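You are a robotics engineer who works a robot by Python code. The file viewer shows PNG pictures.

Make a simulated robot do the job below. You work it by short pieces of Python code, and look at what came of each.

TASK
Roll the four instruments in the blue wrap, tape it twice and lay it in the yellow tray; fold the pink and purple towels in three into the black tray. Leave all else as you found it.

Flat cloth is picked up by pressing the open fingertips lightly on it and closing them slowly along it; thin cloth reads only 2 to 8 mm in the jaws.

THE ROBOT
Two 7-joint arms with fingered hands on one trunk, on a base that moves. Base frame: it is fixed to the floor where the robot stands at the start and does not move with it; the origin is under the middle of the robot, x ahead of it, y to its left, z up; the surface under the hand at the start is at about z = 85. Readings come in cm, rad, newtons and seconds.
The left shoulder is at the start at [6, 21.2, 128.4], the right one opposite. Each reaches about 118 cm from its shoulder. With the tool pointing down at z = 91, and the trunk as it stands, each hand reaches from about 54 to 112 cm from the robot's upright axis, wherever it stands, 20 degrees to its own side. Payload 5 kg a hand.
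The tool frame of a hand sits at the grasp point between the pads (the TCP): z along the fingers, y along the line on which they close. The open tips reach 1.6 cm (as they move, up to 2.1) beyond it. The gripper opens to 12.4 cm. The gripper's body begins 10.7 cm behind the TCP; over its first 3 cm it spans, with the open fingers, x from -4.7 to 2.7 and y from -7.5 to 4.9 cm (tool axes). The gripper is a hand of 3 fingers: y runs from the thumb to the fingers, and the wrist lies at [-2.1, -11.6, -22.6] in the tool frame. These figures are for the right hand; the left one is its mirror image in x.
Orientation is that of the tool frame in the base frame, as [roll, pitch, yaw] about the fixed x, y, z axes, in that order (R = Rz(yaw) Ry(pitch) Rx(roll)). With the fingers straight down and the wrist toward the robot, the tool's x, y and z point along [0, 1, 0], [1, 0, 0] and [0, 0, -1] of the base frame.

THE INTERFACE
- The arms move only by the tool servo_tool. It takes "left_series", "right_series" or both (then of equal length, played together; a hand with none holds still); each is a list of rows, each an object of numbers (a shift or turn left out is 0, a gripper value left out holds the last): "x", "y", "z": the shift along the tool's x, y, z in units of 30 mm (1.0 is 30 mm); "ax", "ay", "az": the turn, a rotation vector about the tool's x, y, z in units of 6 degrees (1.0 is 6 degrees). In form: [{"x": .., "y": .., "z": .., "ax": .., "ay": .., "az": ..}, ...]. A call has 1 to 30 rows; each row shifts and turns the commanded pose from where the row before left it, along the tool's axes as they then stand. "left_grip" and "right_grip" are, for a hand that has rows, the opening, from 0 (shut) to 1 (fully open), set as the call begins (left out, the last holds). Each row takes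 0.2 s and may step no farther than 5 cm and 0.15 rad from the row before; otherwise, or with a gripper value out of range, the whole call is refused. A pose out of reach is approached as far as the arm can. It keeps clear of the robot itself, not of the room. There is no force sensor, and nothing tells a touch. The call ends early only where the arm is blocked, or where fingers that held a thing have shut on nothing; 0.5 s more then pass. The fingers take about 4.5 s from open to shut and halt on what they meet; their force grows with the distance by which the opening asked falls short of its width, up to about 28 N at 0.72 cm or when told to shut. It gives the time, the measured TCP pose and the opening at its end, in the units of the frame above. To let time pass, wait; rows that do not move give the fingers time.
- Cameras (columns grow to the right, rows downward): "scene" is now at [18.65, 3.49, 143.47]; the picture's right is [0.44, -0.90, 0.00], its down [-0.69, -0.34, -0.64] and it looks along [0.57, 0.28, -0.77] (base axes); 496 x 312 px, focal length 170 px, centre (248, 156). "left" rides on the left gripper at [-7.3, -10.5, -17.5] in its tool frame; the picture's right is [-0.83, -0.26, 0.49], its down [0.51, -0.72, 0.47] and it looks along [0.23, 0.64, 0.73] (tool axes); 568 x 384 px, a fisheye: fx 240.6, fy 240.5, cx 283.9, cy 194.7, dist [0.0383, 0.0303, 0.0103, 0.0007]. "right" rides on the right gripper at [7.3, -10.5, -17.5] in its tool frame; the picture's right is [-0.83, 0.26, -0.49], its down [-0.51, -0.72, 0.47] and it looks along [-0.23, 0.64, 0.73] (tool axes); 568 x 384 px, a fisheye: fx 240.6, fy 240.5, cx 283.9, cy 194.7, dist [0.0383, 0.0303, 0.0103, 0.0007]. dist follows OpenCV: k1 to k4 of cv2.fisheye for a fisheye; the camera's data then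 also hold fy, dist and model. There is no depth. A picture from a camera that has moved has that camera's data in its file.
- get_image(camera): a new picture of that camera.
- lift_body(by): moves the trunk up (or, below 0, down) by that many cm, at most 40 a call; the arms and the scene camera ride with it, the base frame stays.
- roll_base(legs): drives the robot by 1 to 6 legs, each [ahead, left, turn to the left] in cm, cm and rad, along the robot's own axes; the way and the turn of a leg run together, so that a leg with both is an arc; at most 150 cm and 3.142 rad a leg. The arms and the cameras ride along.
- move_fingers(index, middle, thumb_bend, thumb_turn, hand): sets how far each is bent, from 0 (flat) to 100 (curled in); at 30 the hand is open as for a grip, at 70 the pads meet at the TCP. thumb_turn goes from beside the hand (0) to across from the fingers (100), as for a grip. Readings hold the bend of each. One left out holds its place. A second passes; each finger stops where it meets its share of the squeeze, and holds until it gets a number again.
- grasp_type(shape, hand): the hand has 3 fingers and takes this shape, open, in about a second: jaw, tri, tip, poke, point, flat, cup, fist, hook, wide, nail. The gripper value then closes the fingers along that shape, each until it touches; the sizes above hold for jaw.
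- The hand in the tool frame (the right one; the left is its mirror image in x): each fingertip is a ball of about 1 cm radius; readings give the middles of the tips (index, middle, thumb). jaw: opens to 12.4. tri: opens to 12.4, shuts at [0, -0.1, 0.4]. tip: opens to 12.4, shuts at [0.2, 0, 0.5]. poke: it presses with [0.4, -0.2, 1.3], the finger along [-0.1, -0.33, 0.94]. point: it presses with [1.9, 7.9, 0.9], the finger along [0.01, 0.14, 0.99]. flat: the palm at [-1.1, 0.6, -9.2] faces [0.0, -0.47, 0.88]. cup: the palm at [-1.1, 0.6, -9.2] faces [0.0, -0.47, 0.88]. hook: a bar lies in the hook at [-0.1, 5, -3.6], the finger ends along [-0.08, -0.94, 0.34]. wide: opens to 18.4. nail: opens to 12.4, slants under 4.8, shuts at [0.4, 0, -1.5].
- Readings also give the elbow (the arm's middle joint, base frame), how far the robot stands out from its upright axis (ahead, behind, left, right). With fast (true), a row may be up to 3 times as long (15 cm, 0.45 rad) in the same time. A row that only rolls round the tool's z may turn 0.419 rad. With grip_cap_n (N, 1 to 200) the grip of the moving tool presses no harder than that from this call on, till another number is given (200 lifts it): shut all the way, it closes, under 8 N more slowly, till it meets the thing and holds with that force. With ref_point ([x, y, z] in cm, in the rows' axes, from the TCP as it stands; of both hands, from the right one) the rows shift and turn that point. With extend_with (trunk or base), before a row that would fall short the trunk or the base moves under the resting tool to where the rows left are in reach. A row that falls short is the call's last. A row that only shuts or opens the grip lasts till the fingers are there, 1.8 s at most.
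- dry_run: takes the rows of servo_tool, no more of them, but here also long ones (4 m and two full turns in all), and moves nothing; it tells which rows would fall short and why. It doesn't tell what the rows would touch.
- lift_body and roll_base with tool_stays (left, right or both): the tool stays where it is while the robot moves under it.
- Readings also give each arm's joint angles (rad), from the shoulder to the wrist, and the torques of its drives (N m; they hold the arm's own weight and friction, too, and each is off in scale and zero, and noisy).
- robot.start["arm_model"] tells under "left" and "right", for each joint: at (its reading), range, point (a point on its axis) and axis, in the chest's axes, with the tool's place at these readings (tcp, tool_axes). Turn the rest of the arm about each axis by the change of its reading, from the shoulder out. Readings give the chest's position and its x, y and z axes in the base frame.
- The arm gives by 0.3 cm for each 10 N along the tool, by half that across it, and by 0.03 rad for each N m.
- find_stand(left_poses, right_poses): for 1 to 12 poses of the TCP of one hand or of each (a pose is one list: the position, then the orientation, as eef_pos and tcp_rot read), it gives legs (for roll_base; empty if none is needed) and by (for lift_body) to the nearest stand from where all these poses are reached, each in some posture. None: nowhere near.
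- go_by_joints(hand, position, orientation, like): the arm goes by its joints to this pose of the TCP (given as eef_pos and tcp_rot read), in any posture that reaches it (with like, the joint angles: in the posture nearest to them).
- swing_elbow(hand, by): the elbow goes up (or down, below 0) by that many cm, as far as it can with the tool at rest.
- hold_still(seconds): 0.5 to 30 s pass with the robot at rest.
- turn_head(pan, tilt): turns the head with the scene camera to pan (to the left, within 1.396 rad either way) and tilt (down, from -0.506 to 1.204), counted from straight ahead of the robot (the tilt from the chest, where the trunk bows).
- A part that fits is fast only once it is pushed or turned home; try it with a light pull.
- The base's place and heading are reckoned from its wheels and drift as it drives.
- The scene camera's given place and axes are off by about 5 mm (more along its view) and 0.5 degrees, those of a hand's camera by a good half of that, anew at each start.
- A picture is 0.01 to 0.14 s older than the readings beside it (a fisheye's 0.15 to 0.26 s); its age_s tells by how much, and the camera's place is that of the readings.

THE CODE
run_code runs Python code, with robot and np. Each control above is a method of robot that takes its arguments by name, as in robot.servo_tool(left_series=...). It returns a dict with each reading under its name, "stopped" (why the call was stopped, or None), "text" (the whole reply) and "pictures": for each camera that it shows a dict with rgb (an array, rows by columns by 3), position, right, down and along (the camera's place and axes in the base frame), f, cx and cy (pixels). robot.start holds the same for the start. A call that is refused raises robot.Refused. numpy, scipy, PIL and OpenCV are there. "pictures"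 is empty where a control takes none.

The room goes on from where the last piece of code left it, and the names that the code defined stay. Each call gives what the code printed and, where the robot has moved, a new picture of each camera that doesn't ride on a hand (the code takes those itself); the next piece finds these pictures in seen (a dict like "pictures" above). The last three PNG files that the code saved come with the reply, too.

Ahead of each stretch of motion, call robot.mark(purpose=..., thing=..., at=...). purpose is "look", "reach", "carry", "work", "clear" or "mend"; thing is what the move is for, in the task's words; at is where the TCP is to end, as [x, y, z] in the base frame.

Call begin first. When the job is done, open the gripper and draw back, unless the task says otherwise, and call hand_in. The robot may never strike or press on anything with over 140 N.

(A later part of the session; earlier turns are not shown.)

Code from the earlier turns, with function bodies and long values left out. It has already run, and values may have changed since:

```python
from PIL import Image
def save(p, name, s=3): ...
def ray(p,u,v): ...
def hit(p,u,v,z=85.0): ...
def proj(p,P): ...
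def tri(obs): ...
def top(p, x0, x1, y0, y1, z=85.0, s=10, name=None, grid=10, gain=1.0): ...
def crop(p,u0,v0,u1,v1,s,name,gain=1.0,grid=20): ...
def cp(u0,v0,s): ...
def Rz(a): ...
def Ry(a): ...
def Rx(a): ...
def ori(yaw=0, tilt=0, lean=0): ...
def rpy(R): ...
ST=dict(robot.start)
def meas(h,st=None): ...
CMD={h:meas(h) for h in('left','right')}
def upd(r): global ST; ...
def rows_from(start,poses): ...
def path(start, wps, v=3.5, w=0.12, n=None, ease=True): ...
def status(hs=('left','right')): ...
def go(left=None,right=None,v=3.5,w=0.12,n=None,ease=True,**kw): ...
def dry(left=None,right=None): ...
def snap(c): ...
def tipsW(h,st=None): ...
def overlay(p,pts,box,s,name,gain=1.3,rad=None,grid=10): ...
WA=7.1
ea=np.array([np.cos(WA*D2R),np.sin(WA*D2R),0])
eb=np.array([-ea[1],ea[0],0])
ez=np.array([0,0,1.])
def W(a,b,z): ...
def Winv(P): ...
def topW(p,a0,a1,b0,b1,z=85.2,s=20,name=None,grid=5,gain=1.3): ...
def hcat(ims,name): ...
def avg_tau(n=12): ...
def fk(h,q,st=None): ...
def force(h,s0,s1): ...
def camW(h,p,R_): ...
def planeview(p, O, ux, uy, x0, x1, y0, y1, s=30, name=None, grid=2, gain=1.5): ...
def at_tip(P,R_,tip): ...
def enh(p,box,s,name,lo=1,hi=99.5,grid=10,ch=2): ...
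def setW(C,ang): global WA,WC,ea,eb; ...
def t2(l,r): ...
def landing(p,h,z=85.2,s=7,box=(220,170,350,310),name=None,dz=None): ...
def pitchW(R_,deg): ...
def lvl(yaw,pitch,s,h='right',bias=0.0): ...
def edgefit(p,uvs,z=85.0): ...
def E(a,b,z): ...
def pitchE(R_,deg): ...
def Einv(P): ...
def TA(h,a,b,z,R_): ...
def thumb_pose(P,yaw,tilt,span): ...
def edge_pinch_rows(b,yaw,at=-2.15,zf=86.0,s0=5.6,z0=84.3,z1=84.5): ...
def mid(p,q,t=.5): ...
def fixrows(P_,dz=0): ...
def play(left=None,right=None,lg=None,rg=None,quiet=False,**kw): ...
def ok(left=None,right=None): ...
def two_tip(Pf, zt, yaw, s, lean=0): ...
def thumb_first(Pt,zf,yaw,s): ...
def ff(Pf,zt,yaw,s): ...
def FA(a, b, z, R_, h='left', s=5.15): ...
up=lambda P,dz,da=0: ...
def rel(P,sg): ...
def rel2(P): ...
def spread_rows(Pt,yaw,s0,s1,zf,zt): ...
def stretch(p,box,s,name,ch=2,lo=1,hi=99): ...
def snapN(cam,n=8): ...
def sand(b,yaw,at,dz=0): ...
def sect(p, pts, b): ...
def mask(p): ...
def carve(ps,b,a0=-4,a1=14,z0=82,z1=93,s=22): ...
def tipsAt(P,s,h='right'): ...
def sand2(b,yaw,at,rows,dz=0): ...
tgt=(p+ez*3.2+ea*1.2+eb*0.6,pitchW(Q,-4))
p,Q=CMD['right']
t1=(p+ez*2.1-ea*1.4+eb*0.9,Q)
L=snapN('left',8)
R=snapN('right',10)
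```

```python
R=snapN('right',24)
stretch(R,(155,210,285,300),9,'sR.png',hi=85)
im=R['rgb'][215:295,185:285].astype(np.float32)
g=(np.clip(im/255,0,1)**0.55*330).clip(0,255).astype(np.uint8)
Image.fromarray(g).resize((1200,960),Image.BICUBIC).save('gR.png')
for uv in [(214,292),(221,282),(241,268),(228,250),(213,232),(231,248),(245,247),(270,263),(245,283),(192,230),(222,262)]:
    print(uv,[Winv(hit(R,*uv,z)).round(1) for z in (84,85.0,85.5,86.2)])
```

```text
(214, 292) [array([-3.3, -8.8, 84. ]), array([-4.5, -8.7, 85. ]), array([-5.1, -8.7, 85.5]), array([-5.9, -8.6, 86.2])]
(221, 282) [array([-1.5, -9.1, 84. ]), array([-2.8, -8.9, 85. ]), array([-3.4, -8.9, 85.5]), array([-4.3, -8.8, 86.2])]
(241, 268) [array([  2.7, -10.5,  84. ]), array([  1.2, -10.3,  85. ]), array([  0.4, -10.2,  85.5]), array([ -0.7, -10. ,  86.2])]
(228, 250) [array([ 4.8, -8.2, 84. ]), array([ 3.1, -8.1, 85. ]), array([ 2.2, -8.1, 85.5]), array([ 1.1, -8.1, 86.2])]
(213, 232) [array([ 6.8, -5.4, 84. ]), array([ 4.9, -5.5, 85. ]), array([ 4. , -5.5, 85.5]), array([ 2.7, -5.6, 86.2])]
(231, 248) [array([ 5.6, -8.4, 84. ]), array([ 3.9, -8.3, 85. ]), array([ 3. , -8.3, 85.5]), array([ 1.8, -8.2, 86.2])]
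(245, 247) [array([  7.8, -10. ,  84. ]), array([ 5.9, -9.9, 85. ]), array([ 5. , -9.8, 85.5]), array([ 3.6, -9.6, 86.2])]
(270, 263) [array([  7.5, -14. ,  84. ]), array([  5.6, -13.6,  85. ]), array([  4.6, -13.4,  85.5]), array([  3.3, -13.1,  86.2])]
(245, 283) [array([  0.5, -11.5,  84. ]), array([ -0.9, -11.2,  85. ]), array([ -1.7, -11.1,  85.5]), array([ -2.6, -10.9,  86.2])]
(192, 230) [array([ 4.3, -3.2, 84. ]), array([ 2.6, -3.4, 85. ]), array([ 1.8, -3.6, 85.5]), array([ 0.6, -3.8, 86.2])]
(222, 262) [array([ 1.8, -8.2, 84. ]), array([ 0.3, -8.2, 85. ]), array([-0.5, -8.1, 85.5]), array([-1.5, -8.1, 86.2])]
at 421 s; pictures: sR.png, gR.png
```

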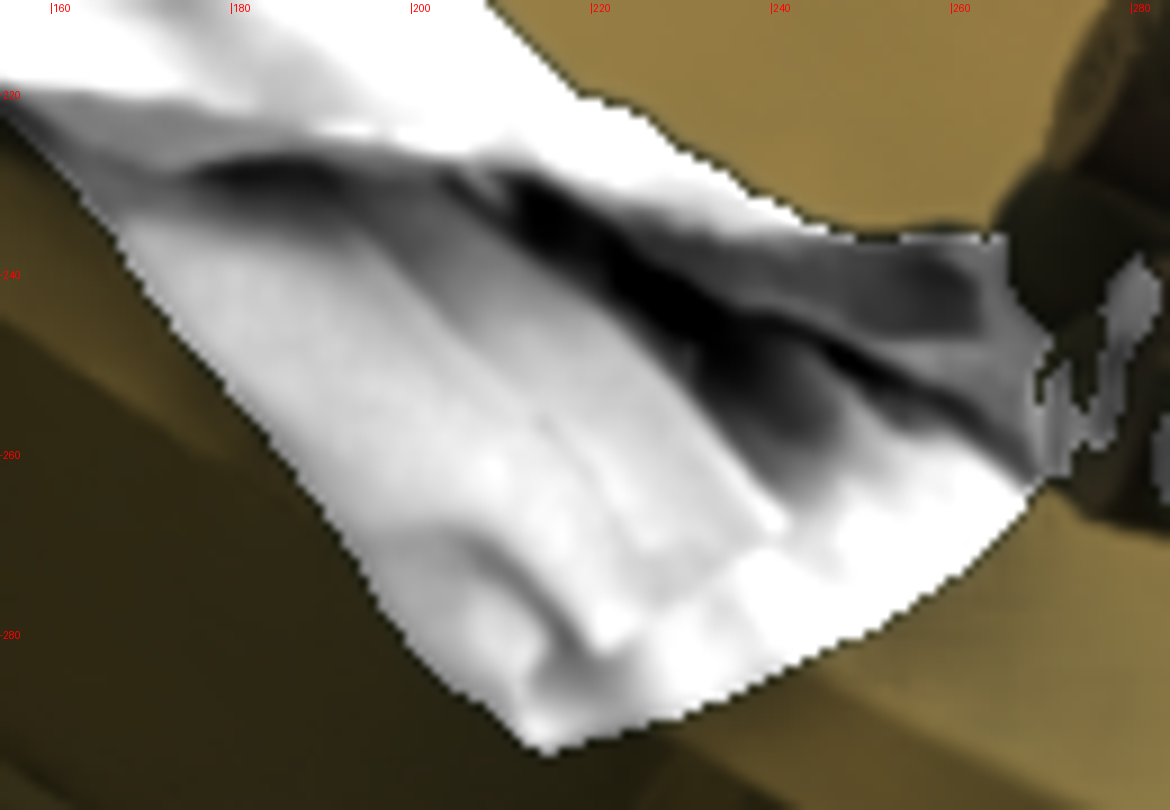

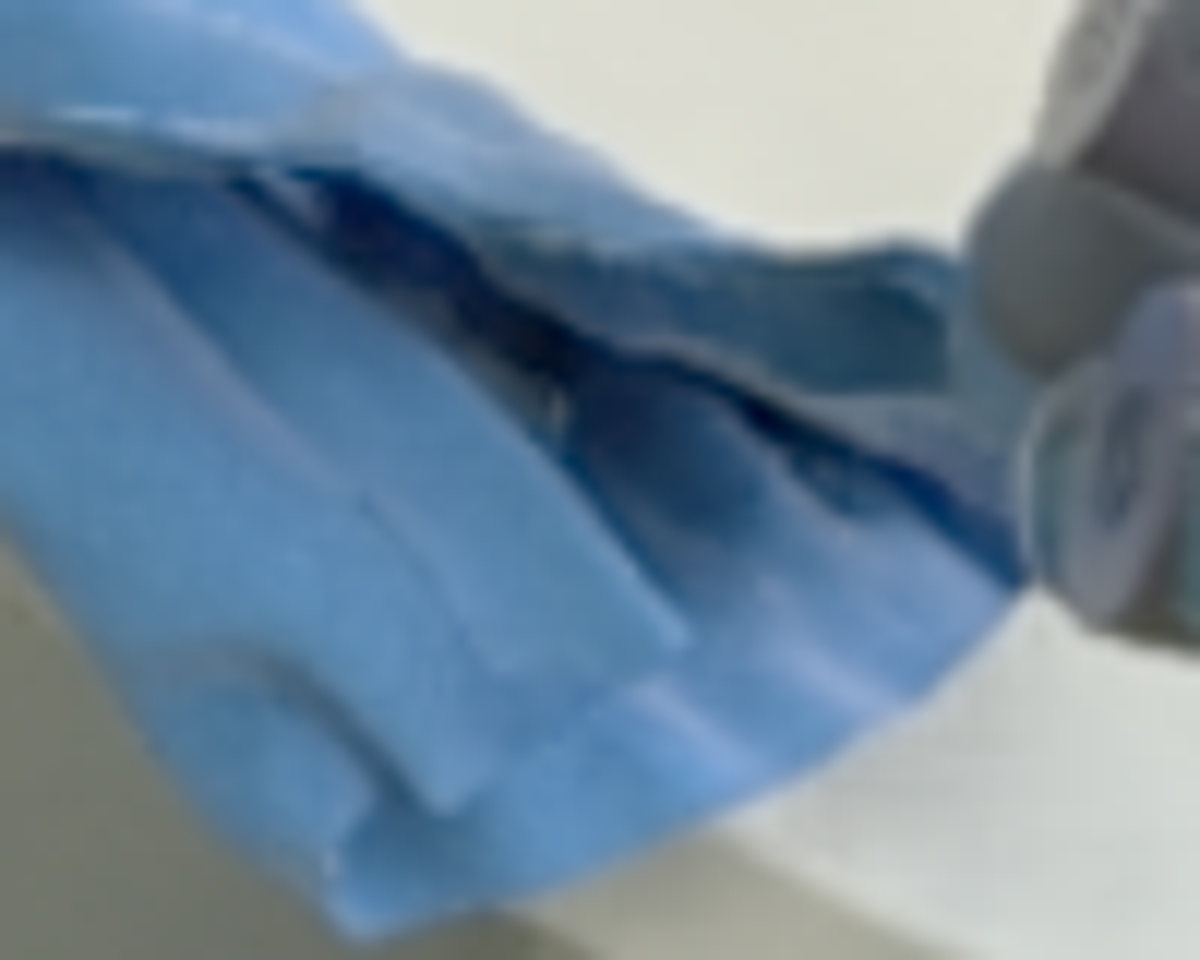

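```python
p,Q=CMD['right'];pl,Ql=CMD['left']
wR=[(p-ea*1.7-ez*1.6,Q),(p-ea*3.2-ez*4.0,Q)]
wL=[(pl-ea*2.0-ez*0.6,pitchW(Ql,6))]
robot.mark(purpose='work',thing='blue wrap',at=list(map(float,wR[-1][0])))
r=go(left=wL,right=wR,v=0.9)
print([Winv(t).round(2) for t in tipsW('right')],[Winv(t).round(2) for t in tipsW('left')])
L=snapN('left',8); R=snapN('right',10)
crop(R,60,90,340,310,4,'cR.png',gain=2.0)
crop(L,270,90,530,310,4,'cL.png',gain=1.6)
topW(L,-8,10,-18,14,85.3,34,'tL.png',2,1.7)
```

```text
left t 422.7 pos [52.02  4.1  88.94] err [ 0.01 -0.02 -0.06] rot err [0.1 0.1 0.2] w 0.0 tips [[-1.07, 0.84, 0.57], [1.61, 1.6, 0.2], [0.41, -0.29, 0.2]] 
   q [1.6, 0.819, -1.834, 2.456, 0.072, -1.452, 1.787] tau [27.83, 4.35, 14.11, 5.93, -1.35, -0.07, 0.27] elbow [38.49, 53.7, 114.7] bend [69.0, 68.0, 70.0, 100.0]
right t 422.7 pos [ 48.39 -18.69  87.36] err [0.05 0.01 0.1 ] rot err [ 0.3 -0.1  0.2] w 0.08 tips [[0.86, 0.39, 0.47], [-1.55, 1.48, 0.28], [-0.22, -0.88, 0.31]] 
   q [1.511, 1.264, -2.11, 2.477, -0.796, -1.112, 1.911] tau [17.52, 7.66, 9.61, 14.84, -2.23, -0.27, 0.33] elbow [20.8, -65.79, 118.98] bend [70.0, 68.0, 70.0, 100.0]
[array([ -4.27, -11.19,  87.23]), array([ -3.21, -13.5 ,  87.99]), array([ -5.25, -12.39,  86.58])] [array([ 2.86,  8.58, 88.74]), array([ 4.15, 11.07, 88.97]), array([ 2.08, 10.3 , 88.63])]
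at 423 s; pictures: scene, cR.png, cL.png, tL.png
```

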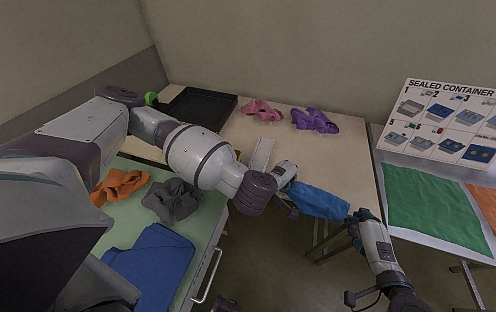

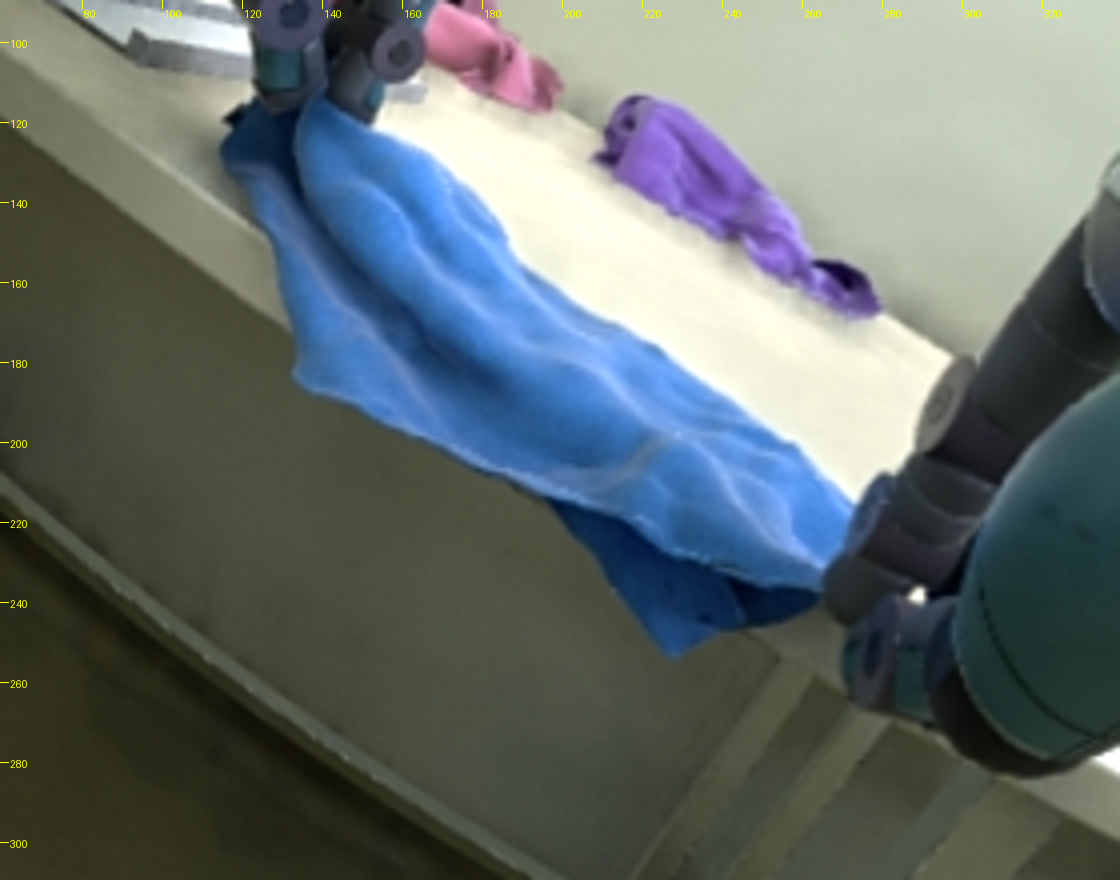

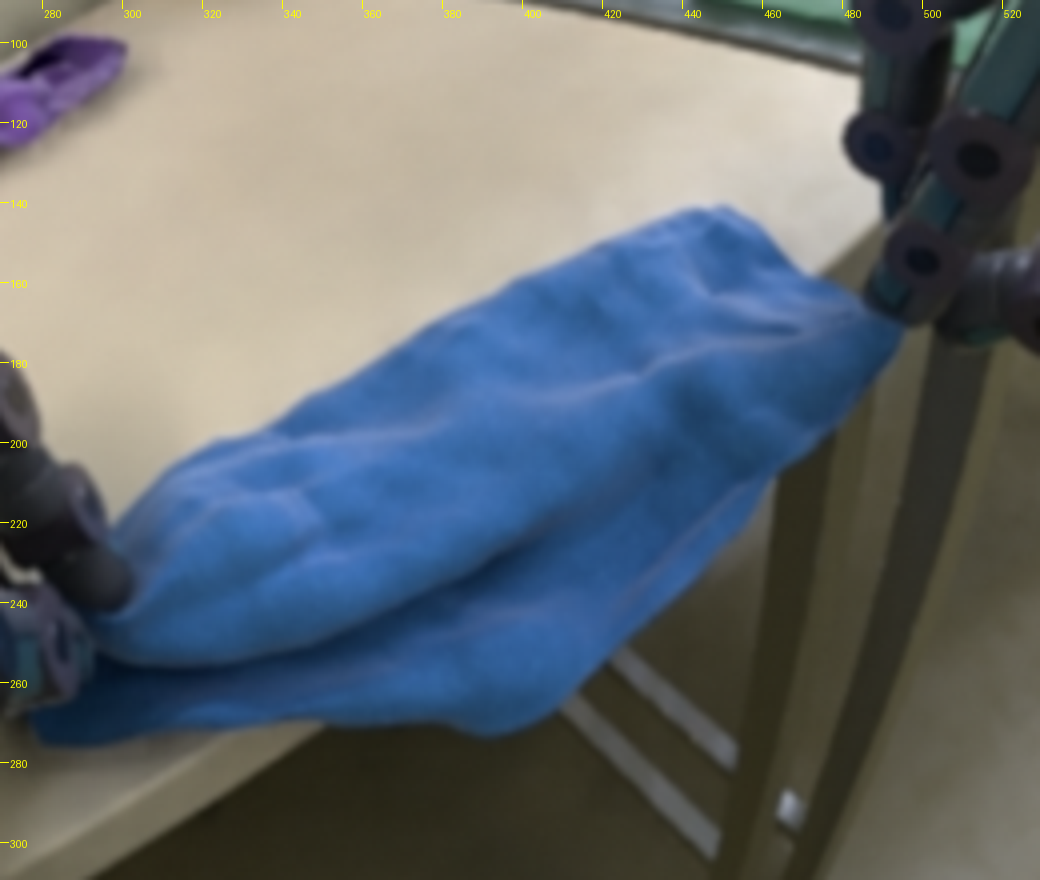

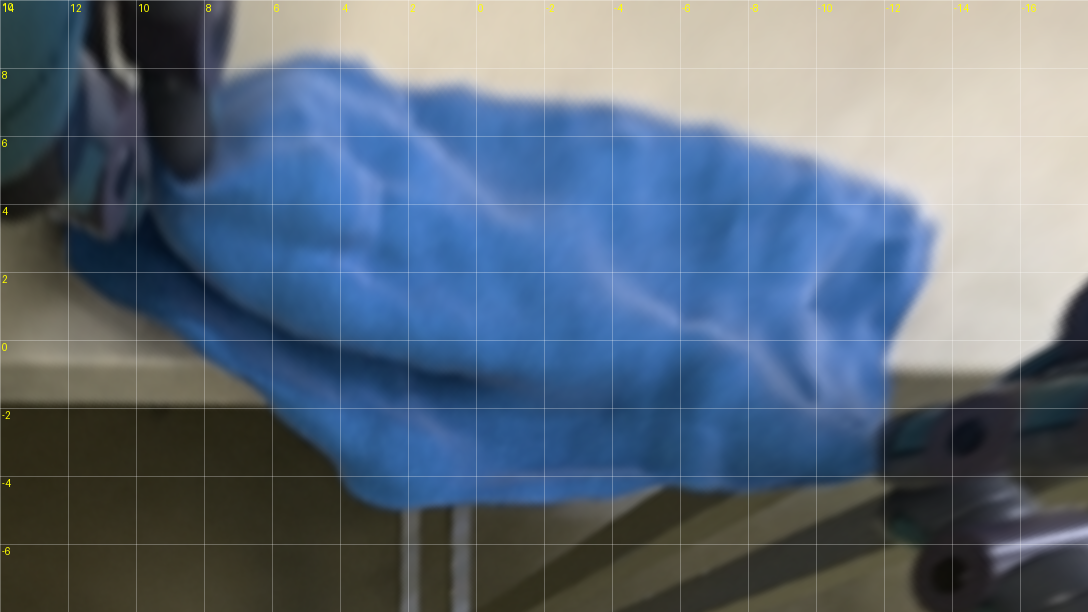

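```python
def hitA(p,u,v,a):
    o=np.array(p['position']);d=ray(p,u,v)
    if isinstance(d,tuple): d=d[-1]
    t=(a-Winv(o)[0])/(d@ea); return Winv(o+t*d).round(2)
for uv in [(228,254),(246,247),(264,239),(197,214),(245,243),(243,235)]:
    print(uv,[hitA(R,*uv,a) for a in (-0.9,-1.4,-2.0)])
print('table lower edge',hitA(R,260,257,-0.8),hitA(R,100,152,-0.8),'upper',hitA(R,100,132,-0.8))
stretch(R,(180,190,290,270),10,'sR.png',hi=70)
planeview(R,W(-1.3,0,85),-eb,-ez,-14,16,-6,6,36,'pv.png',2,2.0)
```

```text
(228, 254) [array([-0.9 , -8.36, 81.05]), array([-1.4 , -8.34, 81.35]), array([-2.  , -8.31, 81.72])]
(246, 247) [array([-0.9 , -9.62, 83.  ]), array([-1.4 , -9.57, 83.26]), array([-2.  , -9.51, 83.57])]
(264, 239) [array([ -0.9 , -10.77,  84.93]), array([ -1.4 , -10.7 ,  85.15]), array([ -2.  , -10.61,  85.42])]
(197, 214) [array([-0.9 , -3.2 , 83.27]), array([-1.4 , -3.28, 83.53]), array([-2.  , -3.39, 83.84])]
(245, 243) [array([-0.9 , -9.29, 83.36]), array([-1.4 , -9.25, 83.61]), array([-2.  , -9.2 , 83.91])]
(243, 235) [array([-0.9 , -8.64, 84.06]), array([-1.4 , -8.61, 84.3 ]), array([-2.  , -8.58, 84.59])]
table lower edge [ -0.8  -11.55  82.75] [-0.8  11.2  82.68] upper [-0.8  12.24 84.8 ]
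at 423 s; pictures: sR.png, pv.png
```

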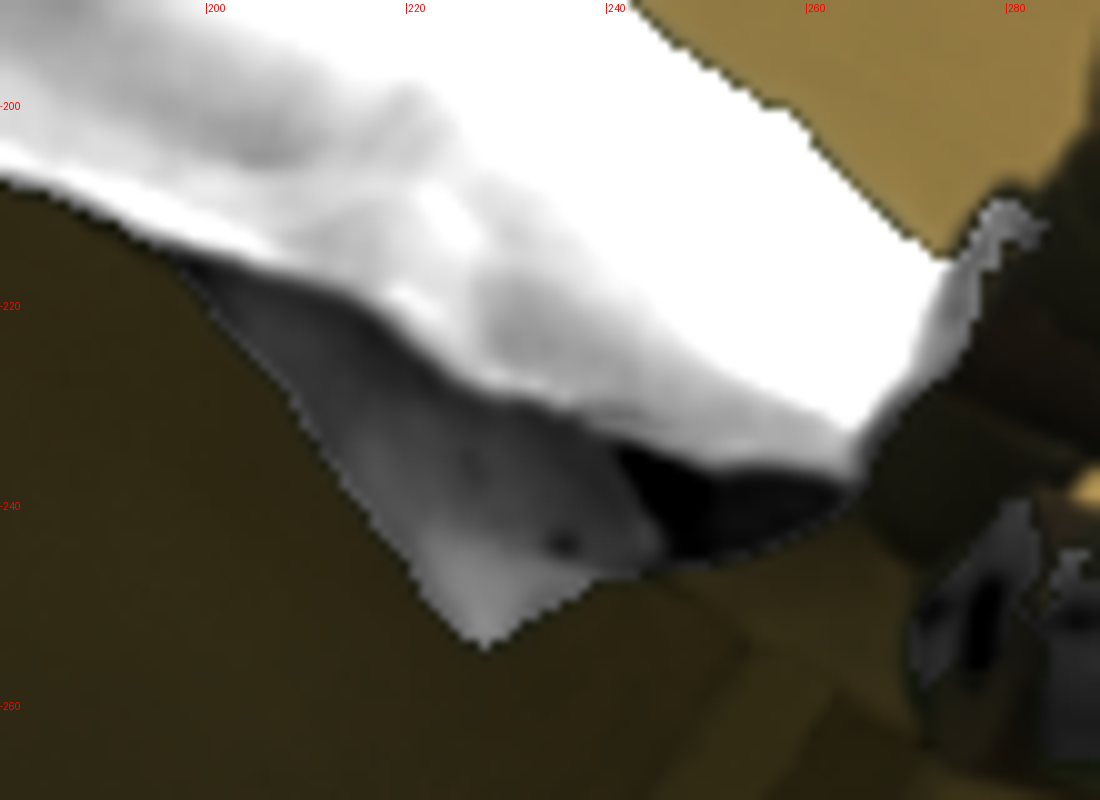

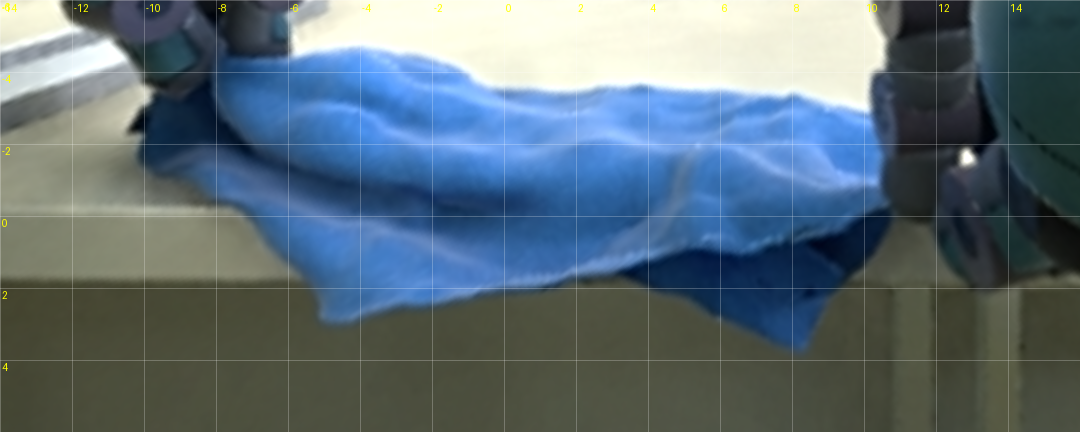

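```python
p,Q=CMD['right']
robot.mark(purpose='work',thing='blue wrap',at=list(map(float,p+ea*0.3-ez*3.0)))
r=go(right=[(p-ea*0.2-ez*1.5,Q),(p+ea*0.5-ez*3.2,Q)],v=1.1,quiet=True)
p,Q=CMD['right']
robot.mark(purpose='clear',thing='blue wrap',at=list(map(float,p-ea*2.5+ez*1.5)))
r=play(None,[(p,Q),(p-ea*0.3,Q),(p-ea*1.0+ez*0.3,Q),(p-ea*1.8+ez*0.9,Q),(p-ea*2.4+ez*1.5+eb*0.3,Q),(p-ea*2.6+ez*2.0+eb*0.8,Q)],rg=0.275)
print([Winv(t).round(2) for t in tipsW('right')])
L=snapN('left',8); R=snapN('right',10)
crop(R,60,90,340,310,4,'cR.png',gain=2.0)
planeview(R,W(-1.3,0,85),-eb,-ez,-14,16,-6,7,36,'pv.png',2,2.0)
topW(L,-8,10,-18,14,85.3,34,'tL.png',2,1.7)
```

```text
right t 426.8 pos [ 46.15 -18.18  86.07] err [0.   0.04 0.01] rot err [ 0.2 -0.1  0.1] w 3.34 tips [[0.8, 2.76, 0.42], [-1.61, 2.59, 0.43], [0.06, -2.71, 0.34]] 
   q [1.463, 1.248, -2.133, 2.485, -0.855, -1.162, 1.916] tau [15.73, 9.32, 9.4, 16.21, -2.36, -0.39, 0.35] elbow [20.89, -65.6, 117.8] bend [59.0, 59.0, 59.0, 100.0]
[array([ -4.54, -10.2 ,  87.38]), array([ -4.37, -12.61,  87.24]), array([ -8.87, -11.45,  84.19])]
at 427 s; pictures: scene, cR.png, pv.png, tL.png
```

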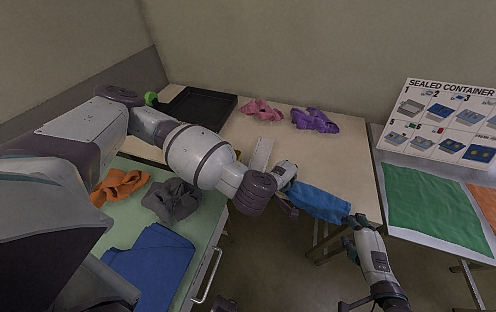

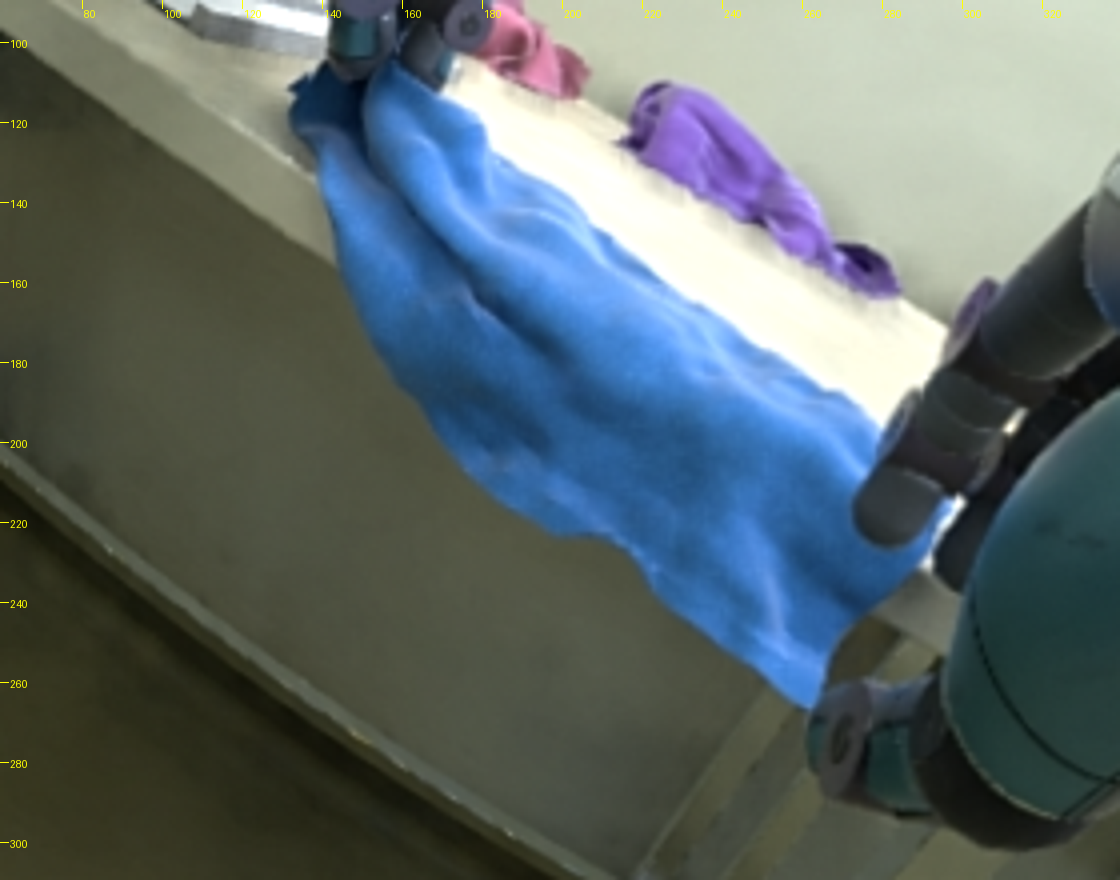

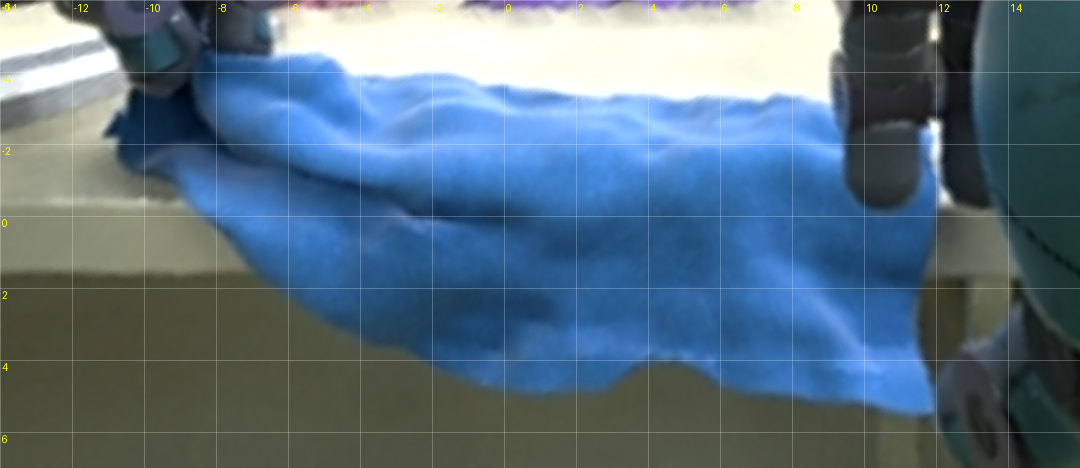

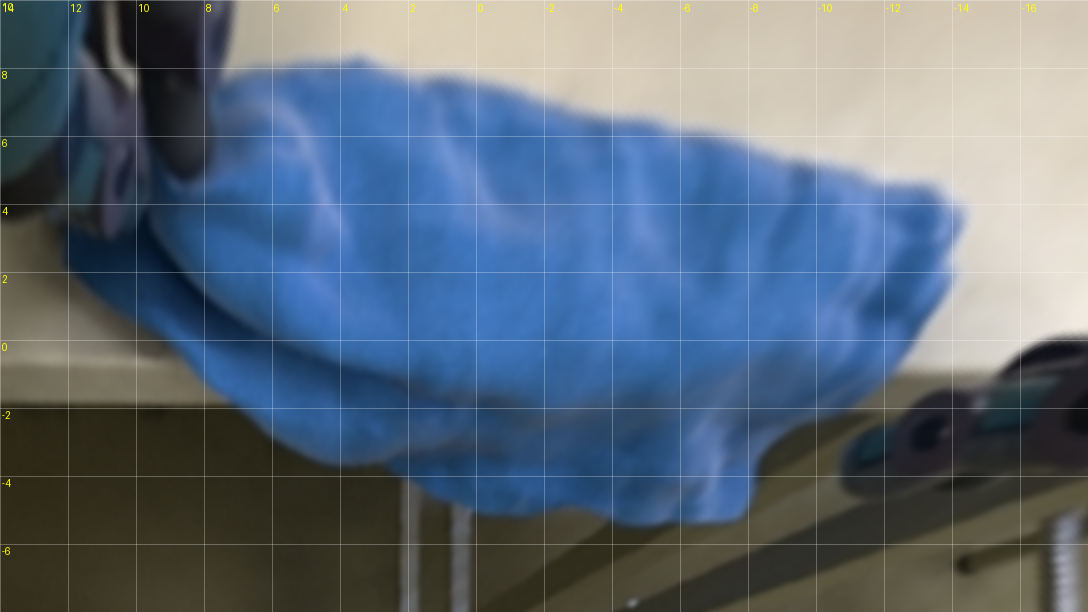

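```python
rows=[(5.4,83.7,86.25),(4.95,83.7,86.22),(4.4,83.72,86.2),(3.85,83.82,86.2),(3.35,84.02,86.25),(3.0,84.28,86.35),(2.8,84.55,86.5),(2.8,84.75,86.68),(2.8,84.9,86.83)]
S2=sand2(-7.6,WA+7,-2.25,rows)
print(tipsAt(S2[0],5.4));print(tipsAt(S2[-1],2.8))
w1=thumb_pose(W(-4.8,-8.6,85.3),WA+7,35,5.4)
w2=up(S2[0],1.3,-0.25)
print(ok(None,path(CMD['right'],[w1,w2,S2[0]]+S2[1:],3,0.12)))
robot.mark(purpose='reach',thing='blue wrap',at=list(map(float,S2[0][0])))
s0=dict(ST)
r=go(right=[w1,w2,up(S2[0],0.5,-0.08),S2[0]],v=1.3)
print([Winv(t).round(2) for t in tipsW('right')],force('right',s0,ST))
L=snapN('left',8); R=snapN('right',8)
crop(R,100,120,340,320,4,'cR.png',gain=2.0)
crop(L,300,90,540,310,4,'cL.png',gain=1.6)
```

```text
[[ 2.3  -6.23 86.24]
 [ 2.71 -8.6  86.28]
 [-2.28 -7.6  83.66]]
[[-4.000e-01 -6.570e+00  8.680e+01]
 [-1.000e-02 -8.940e+00  8.687e+01]
 [-2.270e+00 -7.600e+00  8.485e+01]]
True
right t 429.1 pos [ 52.36 -13.18  85.81] err [0.03 0.08 0.44] rot err [ 0.1 -0.8  0.1] w 3.45 tips [[0.8, 2.76, 0.42], [-1.56, 2.8, 0.49], [0.06, -2.71, 0.34]] 
   q [1.578, 1.068, -2.063, 2.424, -0.508, -1.185, 1.803] tau [19.65, 5.35, 7.74, 9.13, 0.17, -0.05, 0.45] elbow [29.18, -61.58, 116.8] bend [59.0, 58.0, 59.0, 100.0]
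[array([ 2.46, -6.14, 86.85]), array([ 2.82, -8.47, 86.82]), array([-2.16, -7.47, 84.13])] [-12.8  -5.3  19.1]
at 431 s; pictures: scene, cR.png, cL.png
```

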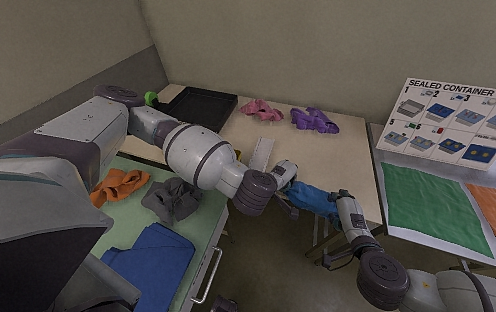

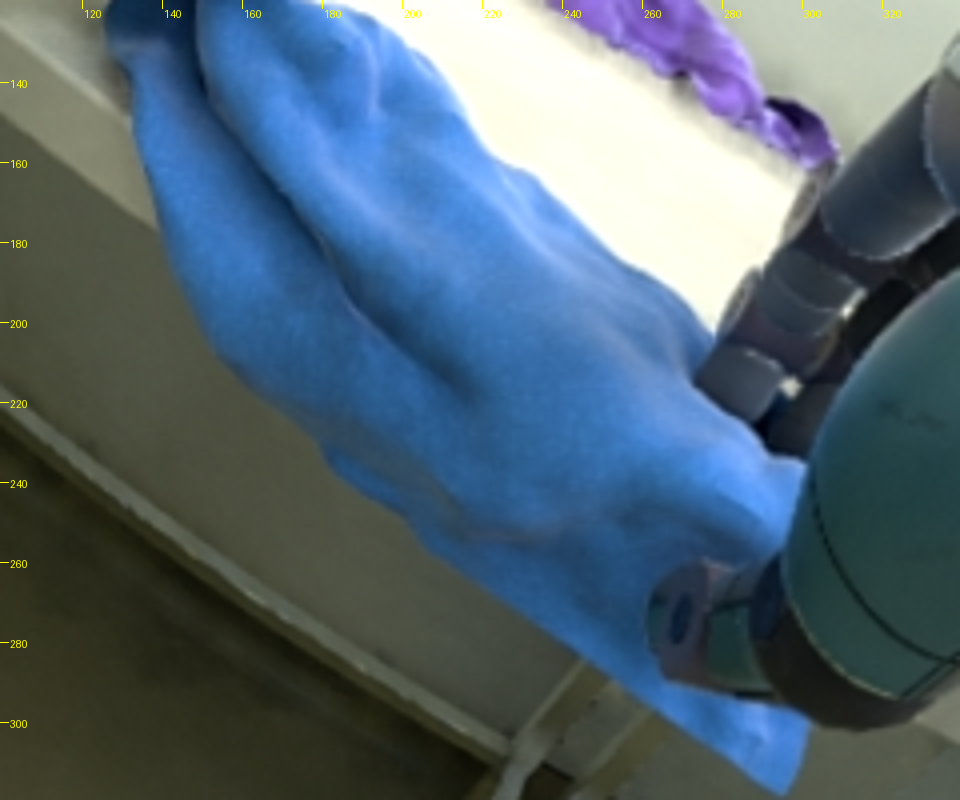

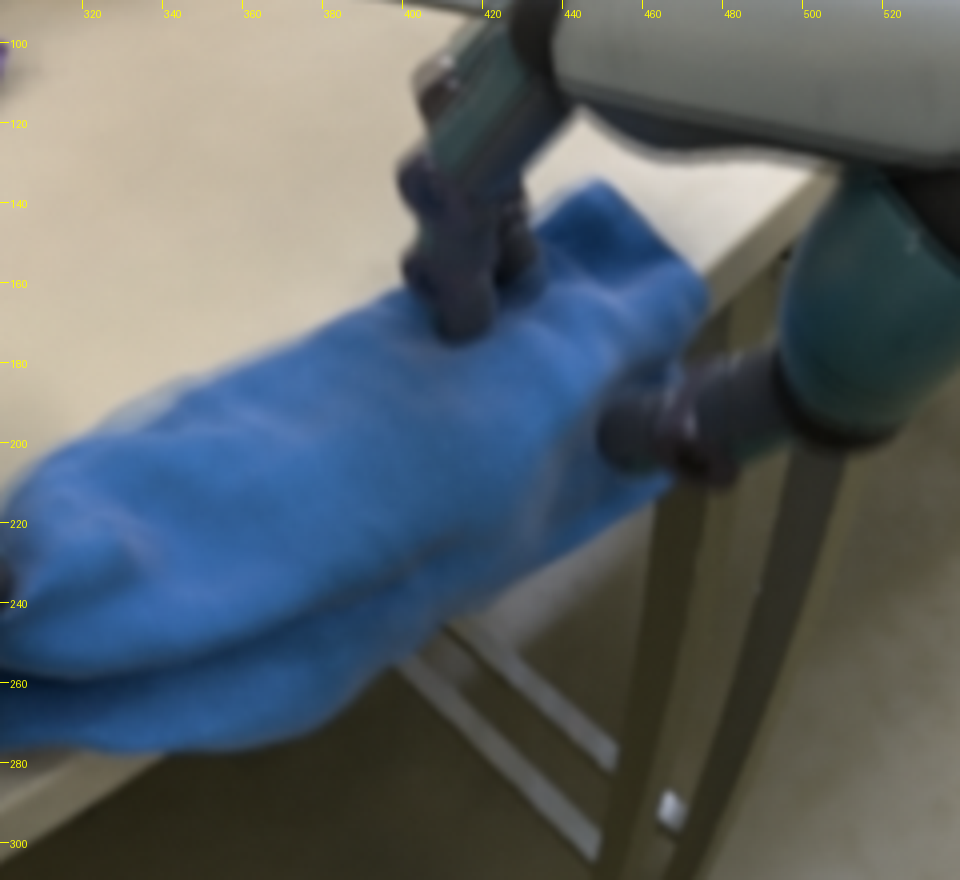

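```python
rows=[(5.35,83.8,86.6),(4.95,83.75,86.62),(4.4,83.75,86.6),(3.85,83.87,86.55),(3.4,84.08,86.55),(3.1,84.33,86.6),(3.0,84.58,86.76),(3.0,84.8,86.98),(3.0,84.92,87.1)]
S2=sand2(-7.6,WA+7,-2.25,rows)
print(ok(None,S2))
robot.mark(purpose='work',thing='blue wrap',at=list(map(float,S2[-1][0])))
s1=dict(ST)
r=play(None,S2,rg=0,grip_cap_n=15)
print([Winv(t).round(2) for t in tipsW('right')],force('right',s0,ST))
L=snapN('left',8); R=snapN('right',8)
crop(R,100,120,340,320,4,'cR.png',gain=2.0)
crop(L,300,90,540,310,4,'cL.png',gain=1.6)
topW(L,-8,10,-18,14,85.3,34,'tL.png',2,1.7)
```

```text
True
right t 432.8 pos [ 50.94 -13.63  86.43] err [0.03 0.02 0.1 ] rot err [ 0.2 -0.1 -0.1] w 0.0 tips [[0.92, 1.38, 0.52], [-1.64, 0.29, 0.45], [0.21, -0.62, 0.31]] 
   q [1.398, 1.063, -2.089, 2.351, -1.047, -1.328, 1.988] tau [22.38, 8.13, 9.0, 15.57, -2.4, -0.23, 0.28] elbow [26.9, -61.48, 112.68] bend [68.0, 71.0, 70.0, 100.0]
[array([-0.31, -6.43, 87.15]), array([-0.76, -9.06, 86.36]), array([-1.67, -7.3 , 85.76])] [-5.  -2.4  1.2]
at 437 s; pictures: scene, cR.png, cL.png, tL.png
```

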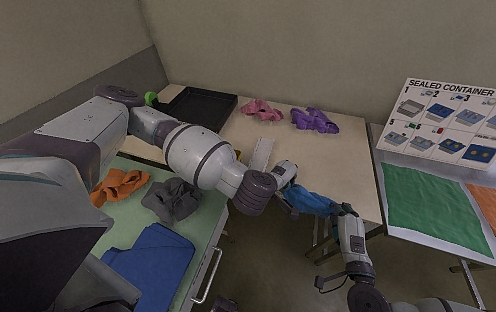

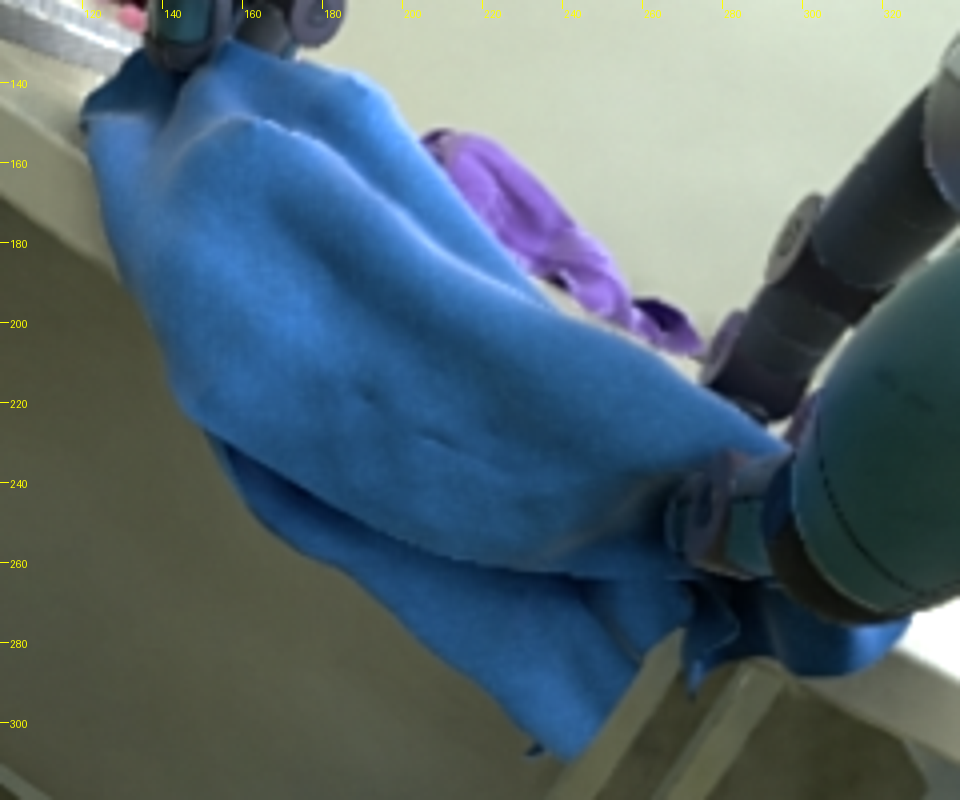

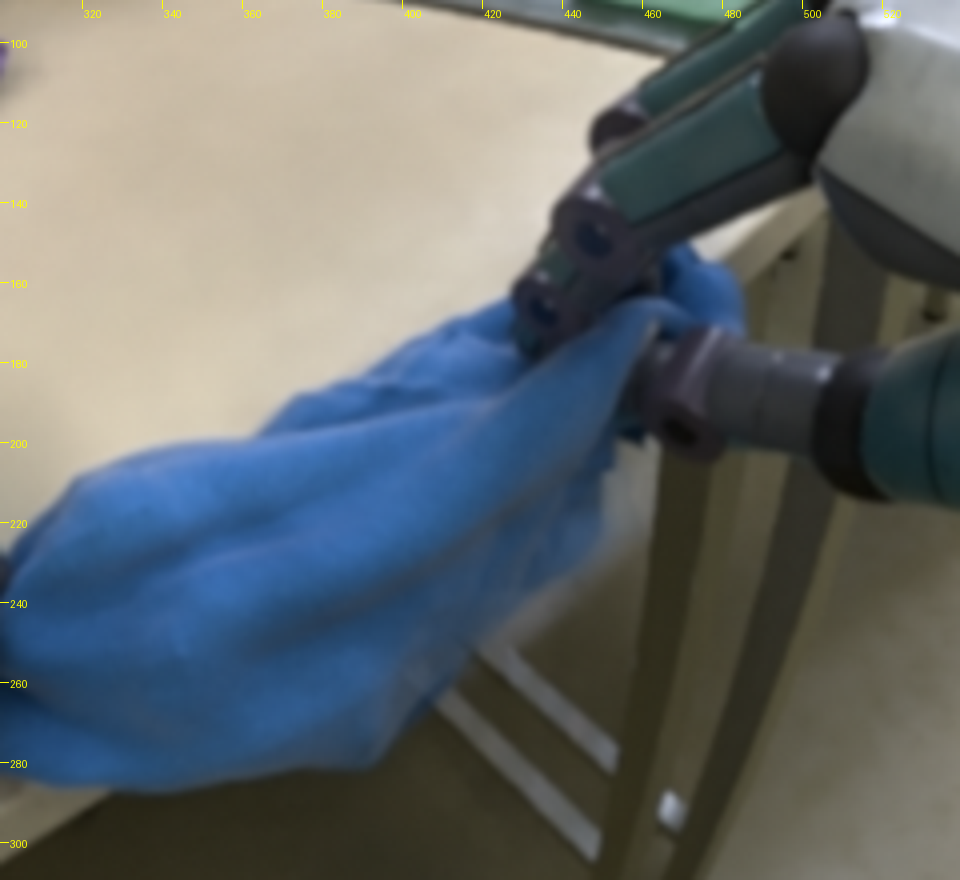

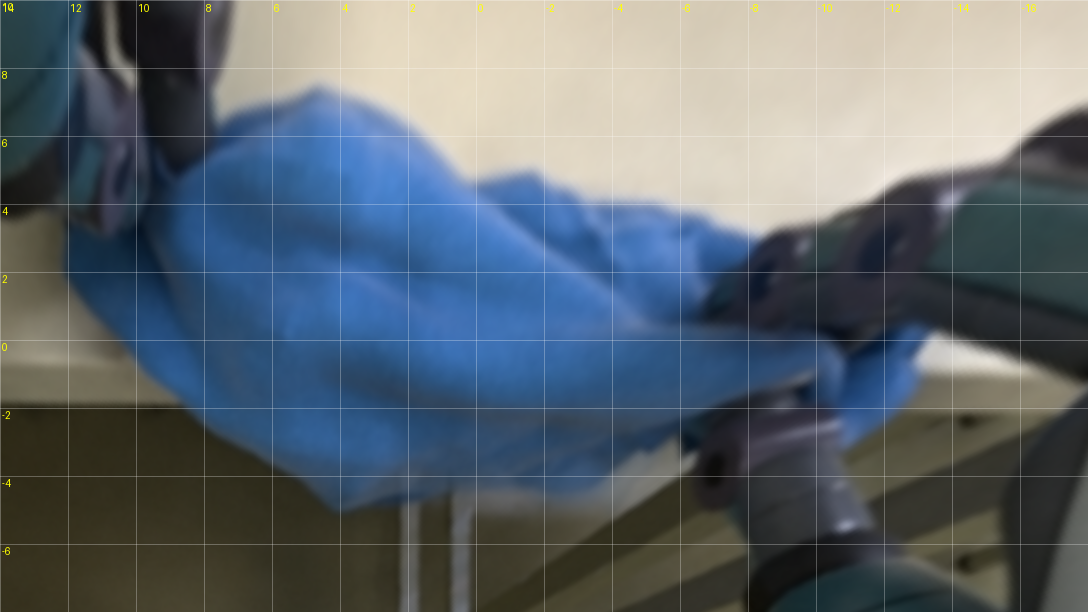

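```python
L=snapN('left',10); R=snapN('right',14); S=snapN('scene',4)
im=R['rgb'][200:330,130:340].astype(np.float32)
g=(np.clip(im/255,0,1)**0.6*380).clip(0,255).astype(np.uint8)
Image.fromarray(g).resize((1260,780),Image.BICUBIC).save('gR.png')
planeview(R,W(-1.5,0,85),-eb,-ez,-14,16,-6,9,36,'pv.png',2,2.2)
save(L,'L.png',2)
```

```text
Traceback (most recent call last):
  File "code193", line 6, in <module>
    save(L,'L.png',2)
    ~~~~^^^^^^^^^^^^^
  File "code1", line 5, in save
    im=Image.fromarray(p['rgb']); im=im.resize((im.width*s,im.height*s),Image.BICUBIC); im.save(name)
TypeError: Cannot handle this data type: (1, 1, 3), <f4
at 448 s; pictures: gR.png, pv.png
```

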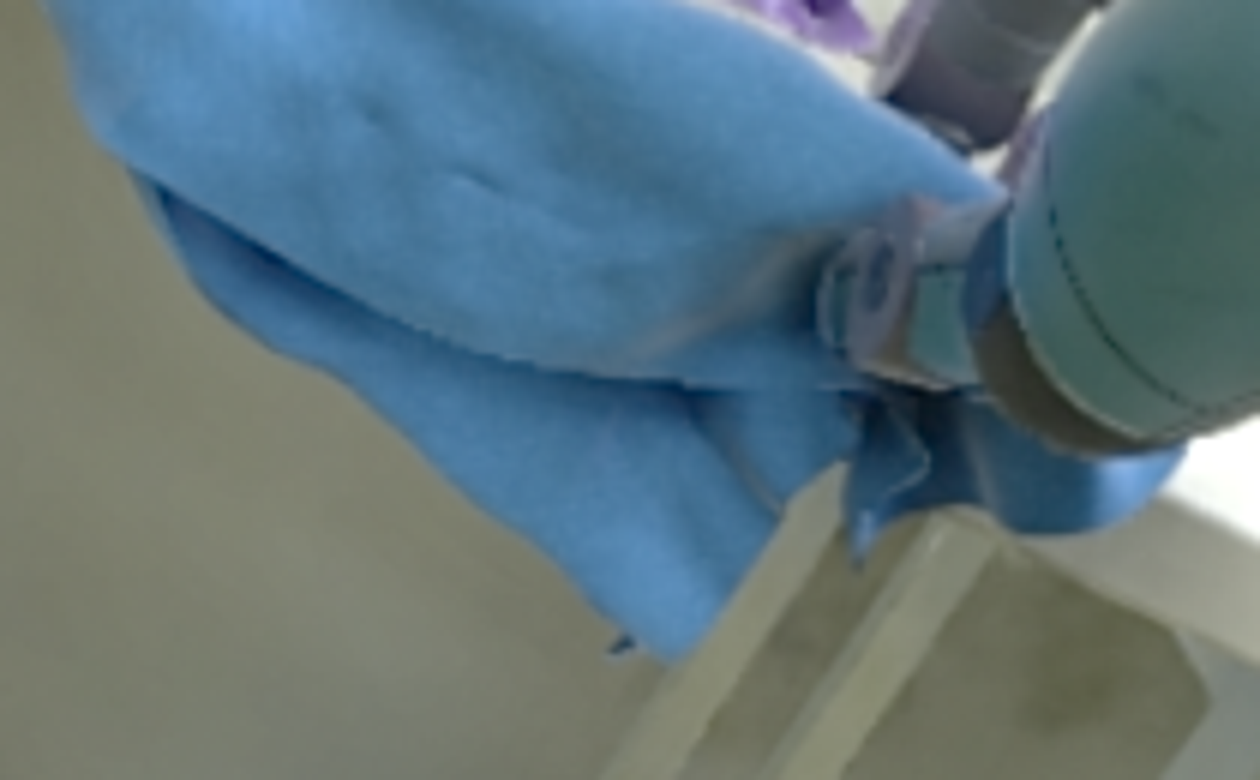

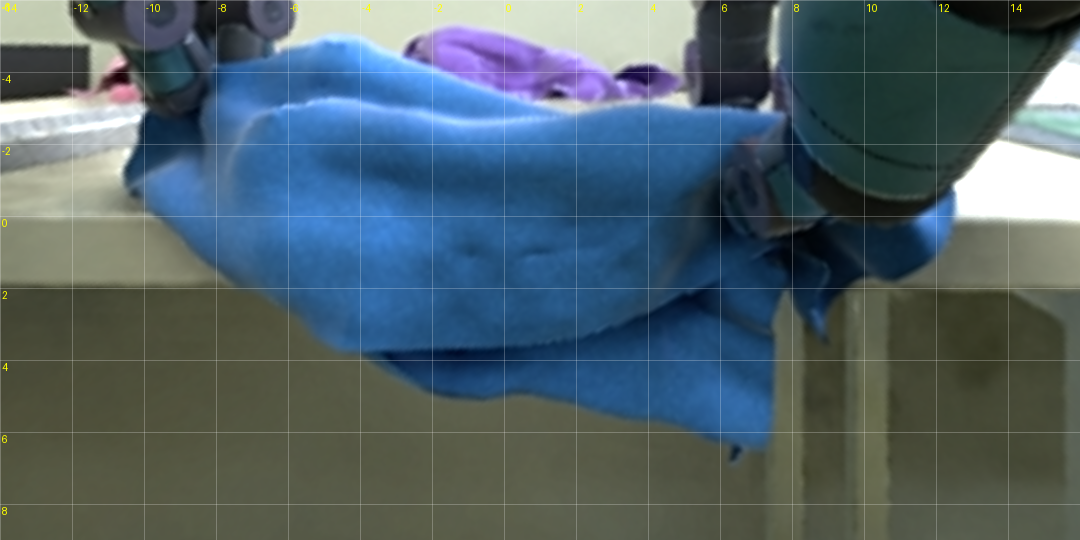

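```python
p,Q=CMD['right']
robot.mark(purpose='mend',thing='blue wrap',at=list(map(float,p-ea*4.0+ez*1.2)))
seq=[(p,Q),(p-ea*0.15+ez*0.15,Q),(p-ea*0.6+ez*0.3,Q),(p-ea*1.3+ez*0.4,Q),(p-ea*2.1+ez*0.5,pitchW(Q,-1)),(p-ea*2.9+ez*0.65,pitchW(Q,-3)),(p-ea*3.6+ez*0.9,pitchW(Q,-6)),(p-ea*4.0+ez*1.2,pitchW(Q,-9))]
r=play(None,seq,rg=0.205)
print([Winv(t).round(2) for t in tipsW('right')])
L=snapN('left',4); R=snapN('right',6)
crop(R,100,110,340,320,4,'cR.png',gain=2.0)
planeview(R,W(-1.5,0,85),-eb,-ez,-14,16,-6,9,36,'pv.png',2,2.2)
topW(L,-8,10,-18,14,85.3,34,'tL.png',2,1.7)
```

```text
right t 451.0 pos [ 46.93 -14.22  87.51] err [-0.02  0.02 -0.02] rot err [-0.2 -0.  -0.1] w 2.67 tips [[0.94, 2.23, 0.48], [-1.6, 2.13, 0.42], [0.02, -2.43, 0.31]] 
   q [1.431, 1.134, -2.107, 2.487, -0.88, -1.286, 1.888] tau [19.35, 7.4, 9.4, 15.33, -2.62, -0.31, 0.22] elbow [24.81, -63.2, 114.89] bend [62.0, 62.0, 61.0, 100.0]
[array([-3.66, -6.33, 88.61]), array([-3.47, -8.86, 88.55]), array([-7.17, -7.63, 85.69])]
at 453 s; pictures: scene, cR.png, pv.png, tL.png
```

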